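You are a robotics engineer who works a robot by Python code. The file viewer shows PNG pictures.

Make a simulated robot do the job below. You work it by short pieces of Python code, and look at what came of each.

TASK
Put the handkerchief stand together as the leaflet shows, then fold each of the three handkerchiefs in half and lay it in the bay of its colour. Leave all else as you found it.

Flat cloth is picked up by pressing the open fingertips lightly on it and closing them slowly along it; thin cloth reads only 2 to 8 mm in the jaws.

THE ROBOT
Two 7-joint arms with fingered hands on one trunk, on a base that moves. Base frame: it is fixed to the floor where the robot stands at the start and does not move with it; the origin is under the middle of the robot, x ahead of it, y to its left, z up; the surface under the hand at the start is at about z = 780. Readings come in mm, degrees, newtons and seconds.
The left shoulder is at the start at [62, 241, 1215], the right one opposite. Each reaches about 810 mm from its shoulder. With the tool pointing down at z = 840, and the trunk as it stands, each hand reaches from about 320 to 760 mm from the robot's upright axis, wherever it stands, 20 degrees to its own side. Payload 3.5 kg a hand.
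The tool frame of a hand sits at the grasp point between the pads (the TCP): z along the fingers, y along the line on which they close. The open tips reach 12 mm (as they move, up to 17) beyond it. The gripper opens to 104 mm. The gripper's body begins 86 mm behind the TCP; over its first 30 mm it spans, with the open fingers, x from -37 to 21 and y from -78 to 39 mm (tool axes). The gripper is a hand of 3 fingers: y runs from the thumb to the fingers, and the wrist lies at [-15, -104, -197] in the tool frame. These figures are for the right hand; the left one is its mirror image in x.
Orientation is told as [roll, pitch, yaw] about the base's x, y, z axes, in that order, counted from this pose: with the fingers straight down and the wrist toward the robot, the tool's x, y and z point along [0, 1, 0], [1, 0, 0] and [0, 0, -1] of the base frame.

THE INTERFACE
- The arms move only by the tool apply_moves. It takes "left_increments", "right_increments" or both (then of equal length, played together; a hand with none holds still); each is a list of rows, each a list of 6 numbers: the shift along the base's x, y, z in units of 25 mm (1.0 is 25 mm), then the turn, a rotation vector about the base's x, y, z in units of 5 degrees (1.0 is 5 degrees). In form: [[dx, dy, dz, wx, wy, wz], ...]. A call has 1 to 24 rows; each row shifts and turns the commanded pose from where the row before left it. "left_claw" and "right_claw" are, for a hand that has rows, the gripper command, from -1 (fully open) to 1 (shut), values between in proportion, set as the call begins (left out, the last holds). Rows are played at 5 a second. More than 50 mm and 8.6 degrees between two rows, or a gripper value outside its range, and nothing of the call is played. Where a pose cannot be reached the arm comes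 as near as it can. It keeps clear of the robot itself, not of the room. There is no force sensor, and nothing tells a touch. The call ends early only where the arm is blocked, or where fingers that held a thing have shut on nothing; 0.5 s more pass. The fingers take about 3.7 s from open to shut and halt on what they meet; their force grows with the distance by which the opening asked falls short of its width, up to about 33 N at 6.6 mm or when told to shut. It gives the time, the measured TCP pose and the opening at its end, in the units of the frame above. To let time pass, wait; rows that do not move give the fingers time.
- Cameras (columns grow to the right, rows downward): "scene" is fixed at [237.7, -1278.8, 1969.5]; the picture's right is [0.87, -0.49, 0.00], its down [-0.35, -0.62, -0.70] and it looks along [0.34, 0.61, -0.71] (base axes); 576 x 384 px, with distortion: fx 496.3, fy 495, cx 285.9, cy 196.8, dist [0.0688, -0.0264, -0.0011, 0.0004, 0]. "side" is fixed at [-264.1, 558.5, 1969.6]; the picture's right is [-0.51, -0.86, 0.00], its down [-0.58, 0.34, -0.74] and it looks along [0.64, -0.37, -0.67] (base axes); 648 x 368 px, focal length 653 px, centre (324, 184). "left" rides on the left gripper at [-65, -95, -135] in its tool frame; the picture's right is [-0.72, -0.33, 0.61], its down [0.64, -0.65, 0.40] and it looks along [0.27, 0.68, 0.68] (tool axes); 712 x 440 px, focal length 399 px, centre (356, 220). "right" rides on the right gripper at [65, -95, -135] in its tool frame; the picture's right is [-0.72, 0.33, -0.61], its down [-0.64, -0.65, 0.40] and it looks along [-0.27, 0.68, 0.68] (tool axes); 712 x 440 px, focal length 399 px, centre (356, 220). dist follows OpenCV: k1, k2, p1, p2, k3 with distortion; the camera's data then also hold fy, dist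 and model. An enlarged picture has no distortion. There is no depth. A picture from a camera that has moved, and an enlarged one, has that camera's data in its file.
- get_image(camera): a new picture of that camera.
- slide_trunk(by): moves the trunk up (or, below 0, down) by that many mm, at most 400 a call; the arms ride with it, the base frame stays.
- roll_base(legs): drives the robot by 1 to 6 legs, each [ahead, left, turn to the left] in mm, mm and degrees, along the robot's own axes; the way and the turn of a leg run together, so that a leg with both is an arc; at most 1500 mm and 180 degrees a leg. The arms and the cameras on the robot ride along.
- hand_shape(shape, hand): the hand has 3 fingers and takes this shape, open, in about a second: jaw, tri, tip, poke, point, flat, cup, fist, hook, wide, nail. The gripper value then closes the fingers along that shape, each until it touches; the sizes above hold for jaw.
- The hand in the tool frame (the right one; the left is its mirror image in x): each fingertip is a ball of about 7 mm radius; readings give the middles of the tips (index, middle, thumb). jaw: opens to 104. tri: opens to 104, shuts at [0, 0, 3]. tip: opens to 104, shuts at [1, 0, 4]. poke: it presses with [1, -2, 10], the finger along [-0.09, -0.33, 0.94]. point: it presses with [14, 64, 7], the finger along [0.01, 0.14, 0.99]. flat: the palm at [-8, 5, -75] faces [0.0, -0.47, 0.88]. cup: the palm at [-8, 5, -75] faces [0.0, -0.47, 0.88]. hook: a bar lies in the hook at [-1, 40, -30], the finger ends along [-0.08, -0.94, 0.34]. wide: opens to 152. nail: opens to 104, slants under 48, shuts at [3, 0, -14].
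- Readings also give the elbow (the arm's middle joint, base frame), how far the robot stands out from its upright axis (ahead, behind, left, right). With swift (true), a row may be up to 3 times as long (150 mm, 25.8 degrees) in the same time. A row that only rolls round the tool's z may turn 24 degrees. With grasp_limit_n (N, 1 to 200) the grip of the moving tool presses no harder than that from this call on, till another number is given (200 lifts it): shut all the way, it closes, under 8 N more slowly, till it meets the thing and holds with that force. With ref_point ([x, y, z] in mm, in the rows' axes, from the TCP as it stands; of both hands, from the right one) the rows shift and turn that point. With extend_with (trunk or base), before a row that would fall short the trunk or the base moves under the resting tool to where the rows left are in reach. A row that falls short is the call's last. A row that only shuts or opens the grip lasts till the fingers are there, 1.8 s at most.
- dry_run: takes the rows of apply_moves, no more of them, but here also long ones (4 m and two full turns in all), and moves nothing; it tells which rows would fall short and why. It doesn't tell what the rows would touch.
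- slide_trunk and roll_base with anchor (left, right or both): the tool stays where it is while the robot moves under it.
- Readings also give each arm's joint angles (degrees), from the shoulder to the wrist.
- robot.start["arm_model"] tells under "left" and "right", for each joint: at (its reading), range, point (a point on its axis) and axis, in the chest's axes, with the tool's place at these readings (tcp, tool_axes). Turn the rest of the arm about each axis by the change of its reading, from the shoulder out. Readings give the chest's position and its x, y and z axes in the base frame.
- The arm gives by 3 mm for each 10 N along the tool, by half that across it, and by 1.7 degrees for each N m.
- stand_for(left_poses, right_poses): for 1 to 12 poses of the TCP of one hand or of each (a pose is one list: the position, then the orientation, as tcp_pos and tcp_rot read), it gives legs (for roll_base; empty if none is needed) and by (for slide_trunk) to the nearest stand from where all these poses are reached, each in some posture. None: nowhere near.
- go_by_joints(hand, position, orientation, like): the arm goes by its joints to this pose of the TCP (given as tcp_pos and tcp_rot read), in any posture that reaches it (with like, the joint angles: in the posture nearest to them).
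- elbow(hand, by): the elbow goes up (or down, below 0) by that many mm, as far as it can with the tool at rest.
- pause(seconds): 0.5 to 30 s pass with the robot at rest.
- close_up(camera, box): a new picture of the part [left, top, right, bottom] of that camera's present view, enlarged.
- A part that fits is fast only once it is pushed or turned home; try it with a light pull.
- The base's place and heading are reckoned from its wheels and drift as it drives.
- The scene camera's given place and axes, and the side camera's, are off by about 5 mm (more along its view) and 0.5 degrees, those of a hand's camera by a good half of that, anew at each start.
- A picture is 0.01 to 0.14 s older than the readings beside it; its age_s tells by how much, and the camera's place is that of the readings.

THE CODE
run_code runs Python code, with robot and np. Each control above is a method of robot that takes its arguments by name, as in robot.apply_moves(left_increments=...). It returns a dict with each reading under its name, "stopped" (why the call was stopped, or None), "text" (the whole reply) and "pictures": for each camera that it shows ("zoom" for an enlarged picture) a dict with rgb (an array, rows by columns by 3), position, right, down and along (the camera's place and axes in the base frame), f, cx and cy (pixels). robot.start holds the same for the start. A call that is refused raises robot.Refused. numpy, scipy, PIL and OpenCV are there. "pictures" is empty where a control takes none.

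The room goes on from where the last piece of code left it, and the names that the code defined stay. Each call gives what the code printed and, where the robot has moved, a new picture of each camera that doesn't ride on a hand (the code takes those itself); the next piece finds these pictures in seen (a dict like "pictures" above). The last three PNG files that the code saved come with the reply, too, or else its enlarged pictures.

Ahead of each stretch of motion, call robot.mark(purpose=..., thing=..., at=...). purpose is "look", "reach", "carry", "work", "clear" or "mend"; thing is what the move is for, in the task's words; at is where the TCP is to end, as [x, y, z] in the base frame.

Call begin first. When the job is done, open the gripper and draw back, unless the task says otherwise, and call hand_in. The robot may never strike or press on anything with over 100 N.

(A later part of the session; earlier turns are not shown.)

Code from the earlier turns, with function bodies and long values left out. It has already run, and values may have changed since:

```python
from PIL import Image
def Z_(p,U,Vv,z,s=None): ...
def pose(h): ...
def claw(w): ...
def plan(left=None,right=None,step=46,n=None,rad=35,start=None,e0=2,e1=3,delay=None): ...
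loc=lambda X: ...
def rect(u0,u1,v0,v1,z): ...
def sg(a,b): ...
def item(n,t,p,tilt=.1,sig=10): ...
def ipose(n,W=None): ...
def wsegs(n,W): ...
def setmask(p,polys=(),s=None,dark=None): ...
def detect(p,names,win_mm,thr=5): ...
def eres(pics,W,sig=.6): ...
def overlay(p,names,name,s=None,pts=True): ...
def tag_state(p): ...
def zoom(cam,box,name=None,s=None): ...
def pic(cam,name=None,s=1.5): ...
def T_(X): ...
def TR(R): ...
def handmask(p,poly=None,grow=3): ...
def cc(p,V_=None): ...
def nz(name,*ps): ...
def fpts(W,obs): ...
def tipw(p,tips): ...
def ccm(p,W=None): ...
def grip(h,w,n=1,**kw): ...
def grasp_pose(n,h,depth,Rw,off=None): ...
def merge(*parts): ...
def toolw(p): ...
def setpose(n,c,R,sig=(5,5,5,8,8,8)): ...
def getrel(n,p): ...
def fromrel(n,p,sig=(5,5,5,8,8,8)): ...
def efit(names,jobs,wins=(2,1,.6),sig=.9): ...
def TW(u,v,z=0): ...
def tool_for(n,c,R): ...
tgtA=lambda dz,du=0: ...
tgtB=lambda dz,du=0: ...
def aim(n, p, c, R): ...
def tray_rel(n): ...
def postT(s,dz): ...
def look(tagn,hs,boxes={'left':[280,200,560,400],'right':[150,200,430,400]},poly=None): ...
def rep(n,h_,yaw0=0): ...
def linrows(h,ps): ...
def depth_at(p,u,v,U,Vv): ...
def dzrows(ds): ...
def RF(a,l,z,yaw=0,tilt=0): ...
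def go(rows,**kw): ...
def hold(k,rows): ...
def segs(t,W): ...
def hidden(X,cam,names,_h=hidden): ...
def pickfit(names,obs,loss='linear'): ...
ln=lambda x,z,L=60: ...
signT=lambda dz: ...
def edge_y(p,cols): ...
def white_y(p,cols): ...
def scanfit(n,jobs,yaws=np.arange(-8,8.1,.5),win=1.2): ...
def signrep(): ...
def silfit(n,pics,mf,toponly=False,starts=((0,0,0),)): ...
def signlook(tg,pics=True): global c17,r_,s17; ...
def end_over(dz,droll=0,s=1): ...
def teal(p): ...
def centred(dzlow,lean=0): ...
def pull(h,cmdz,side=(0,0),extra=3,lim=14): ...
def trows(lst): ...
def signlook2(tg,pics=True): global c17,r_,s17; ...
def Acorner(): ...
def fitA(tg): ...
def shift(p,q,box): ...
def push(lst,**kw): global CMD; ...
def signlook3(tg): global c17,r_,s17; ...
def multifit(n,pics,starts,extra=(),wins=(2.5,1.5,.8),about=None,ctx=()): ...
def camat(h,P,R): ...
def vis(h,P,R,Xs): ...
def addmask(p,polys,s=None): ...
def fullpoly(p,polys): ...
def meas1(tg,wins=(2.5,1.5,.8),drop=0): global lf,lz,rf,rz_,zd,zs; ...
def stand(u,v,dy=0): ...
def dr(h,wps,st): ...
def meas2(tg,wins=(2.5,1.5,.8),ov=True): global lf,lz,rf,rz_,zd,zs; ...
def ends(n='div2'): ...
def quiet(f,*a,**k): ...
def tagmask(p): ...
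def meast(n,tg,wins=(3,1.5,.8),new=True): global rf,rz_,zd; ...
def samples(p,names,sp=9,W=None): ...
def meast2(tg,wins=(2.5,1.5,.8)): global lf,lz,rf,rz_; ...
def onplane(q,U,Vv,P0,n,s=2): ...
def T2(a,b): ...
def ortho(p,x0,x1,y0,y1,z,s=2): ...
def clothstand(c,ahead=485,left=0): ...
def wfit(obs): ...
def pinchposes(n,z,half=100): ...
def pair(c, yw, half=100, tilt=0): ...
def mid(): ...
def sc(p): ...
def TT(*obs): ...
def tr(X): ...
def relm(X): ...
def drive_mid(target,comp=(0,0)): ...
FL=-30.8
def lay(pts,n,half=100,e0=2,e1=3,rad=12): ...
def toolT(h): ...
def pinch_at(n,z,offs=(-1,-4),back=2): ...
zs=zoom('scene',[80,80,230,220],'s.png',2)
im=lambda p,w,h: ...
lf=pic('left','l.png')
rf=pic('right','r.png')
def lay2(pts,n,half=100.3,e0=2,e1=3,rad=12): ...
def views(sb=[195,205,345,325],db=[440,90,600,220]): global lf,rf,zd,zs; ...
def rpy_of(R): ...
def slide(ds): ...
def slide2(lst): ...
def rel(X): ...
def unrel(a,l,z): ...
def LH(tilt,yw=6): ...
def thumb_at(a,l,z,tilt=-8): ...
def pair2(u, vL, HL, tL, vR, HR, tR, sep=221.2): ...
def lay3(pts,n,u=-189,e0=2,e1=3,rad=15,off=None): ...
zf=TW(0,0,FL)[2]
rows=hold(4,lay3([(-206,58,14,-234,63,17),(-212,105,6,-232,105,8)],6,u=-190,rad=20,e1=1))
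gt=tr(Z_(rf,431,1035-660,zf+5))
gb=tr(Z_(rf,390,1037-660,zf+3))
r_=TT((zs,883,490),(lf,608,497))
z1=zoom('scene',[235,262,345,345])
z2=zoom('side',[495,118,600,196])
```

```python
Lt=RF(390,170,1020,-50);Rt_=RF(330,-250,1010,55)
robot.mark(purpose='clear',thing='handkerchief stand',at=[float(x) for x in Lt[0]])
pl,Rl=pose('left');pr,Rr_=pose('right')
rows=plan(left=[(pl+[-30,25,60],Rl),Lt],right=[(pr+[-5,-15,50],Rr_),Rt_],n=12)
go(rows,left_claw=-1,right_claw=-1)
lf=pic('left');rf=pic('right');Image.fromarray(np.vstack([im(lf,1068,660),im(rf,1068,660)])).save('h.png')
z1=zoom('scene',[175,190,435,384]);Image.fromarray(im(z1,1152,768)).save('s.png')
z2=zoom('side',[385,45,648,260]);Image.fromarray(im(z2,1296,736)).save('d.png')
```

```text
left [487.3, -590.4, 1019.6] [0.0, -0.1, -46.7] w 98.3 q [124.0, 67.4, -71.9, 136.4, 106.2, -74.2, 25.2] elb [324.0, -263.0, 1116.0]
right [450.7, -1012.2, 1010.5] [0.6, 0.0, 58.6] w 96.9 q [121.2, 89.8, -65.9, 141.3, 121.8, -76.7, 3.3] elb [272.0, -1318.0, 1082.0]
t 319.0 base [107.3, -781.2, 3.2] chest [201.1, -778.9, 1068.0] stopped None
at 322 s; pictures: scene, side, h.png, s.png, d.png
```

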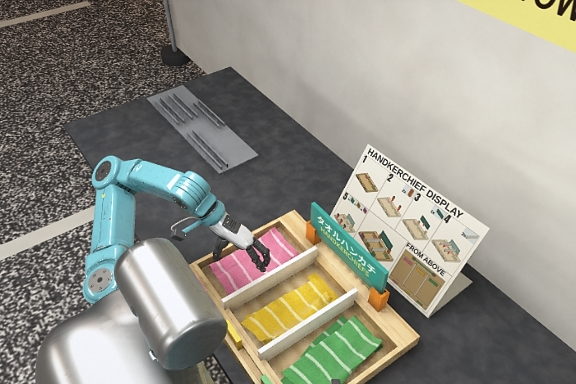

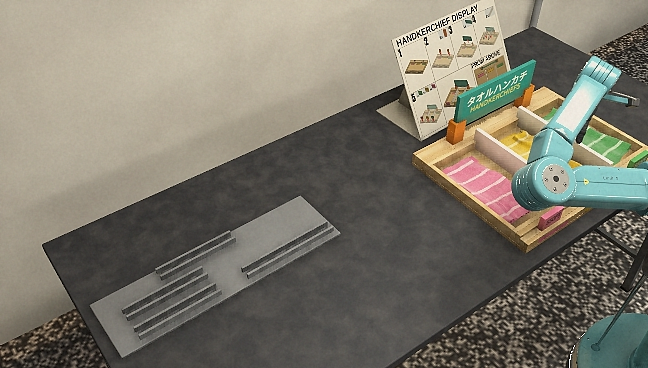

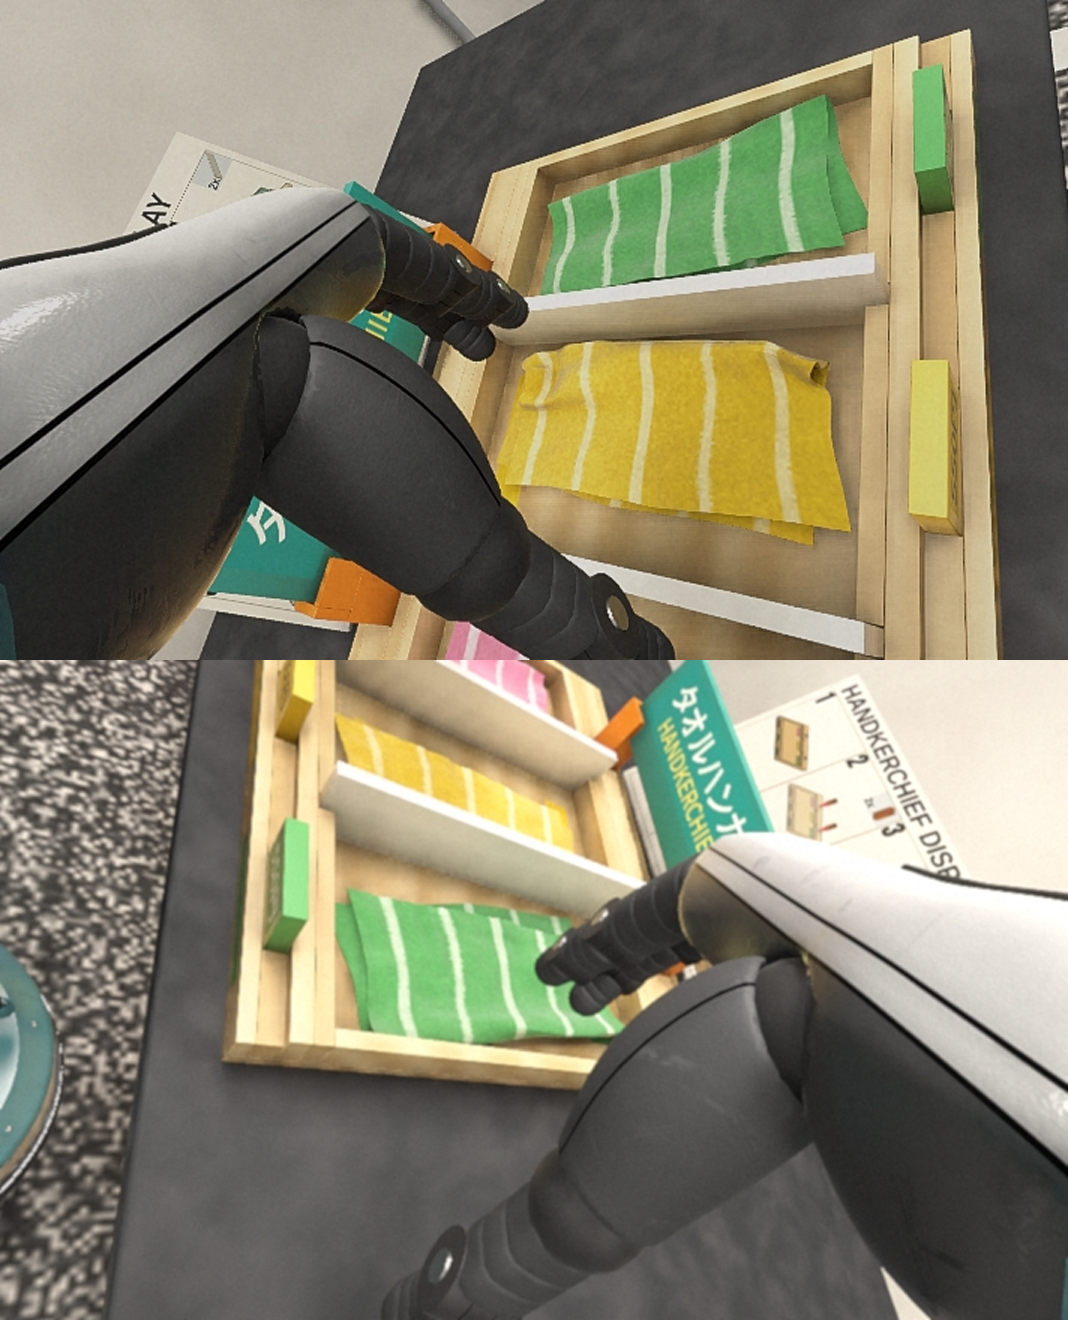

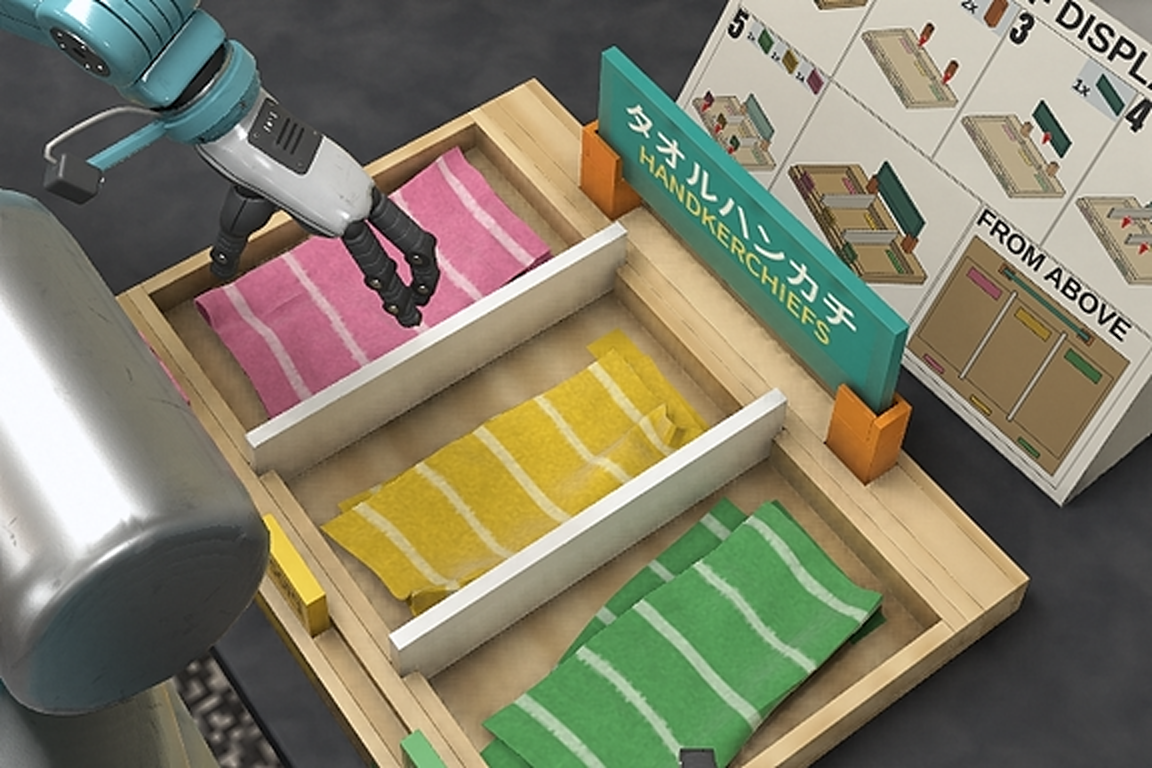

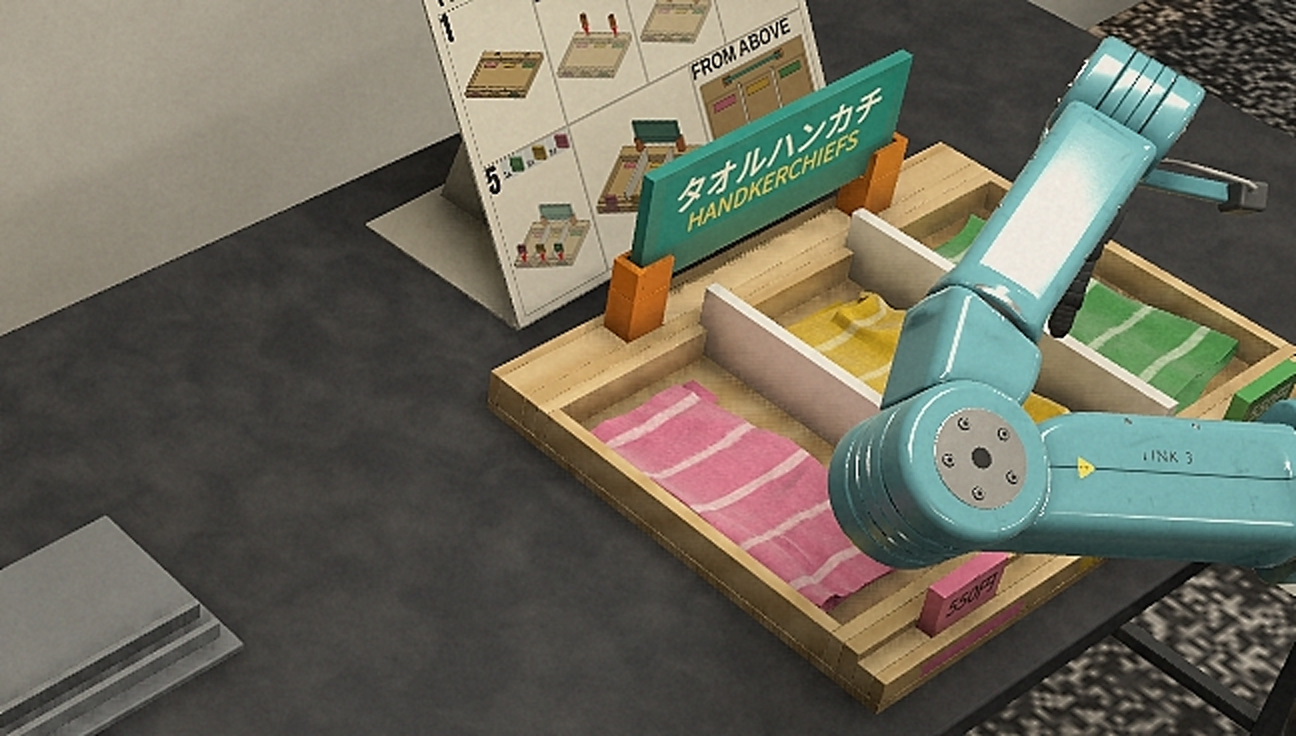

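Request:
hand_in()

```text
Handed in.
```

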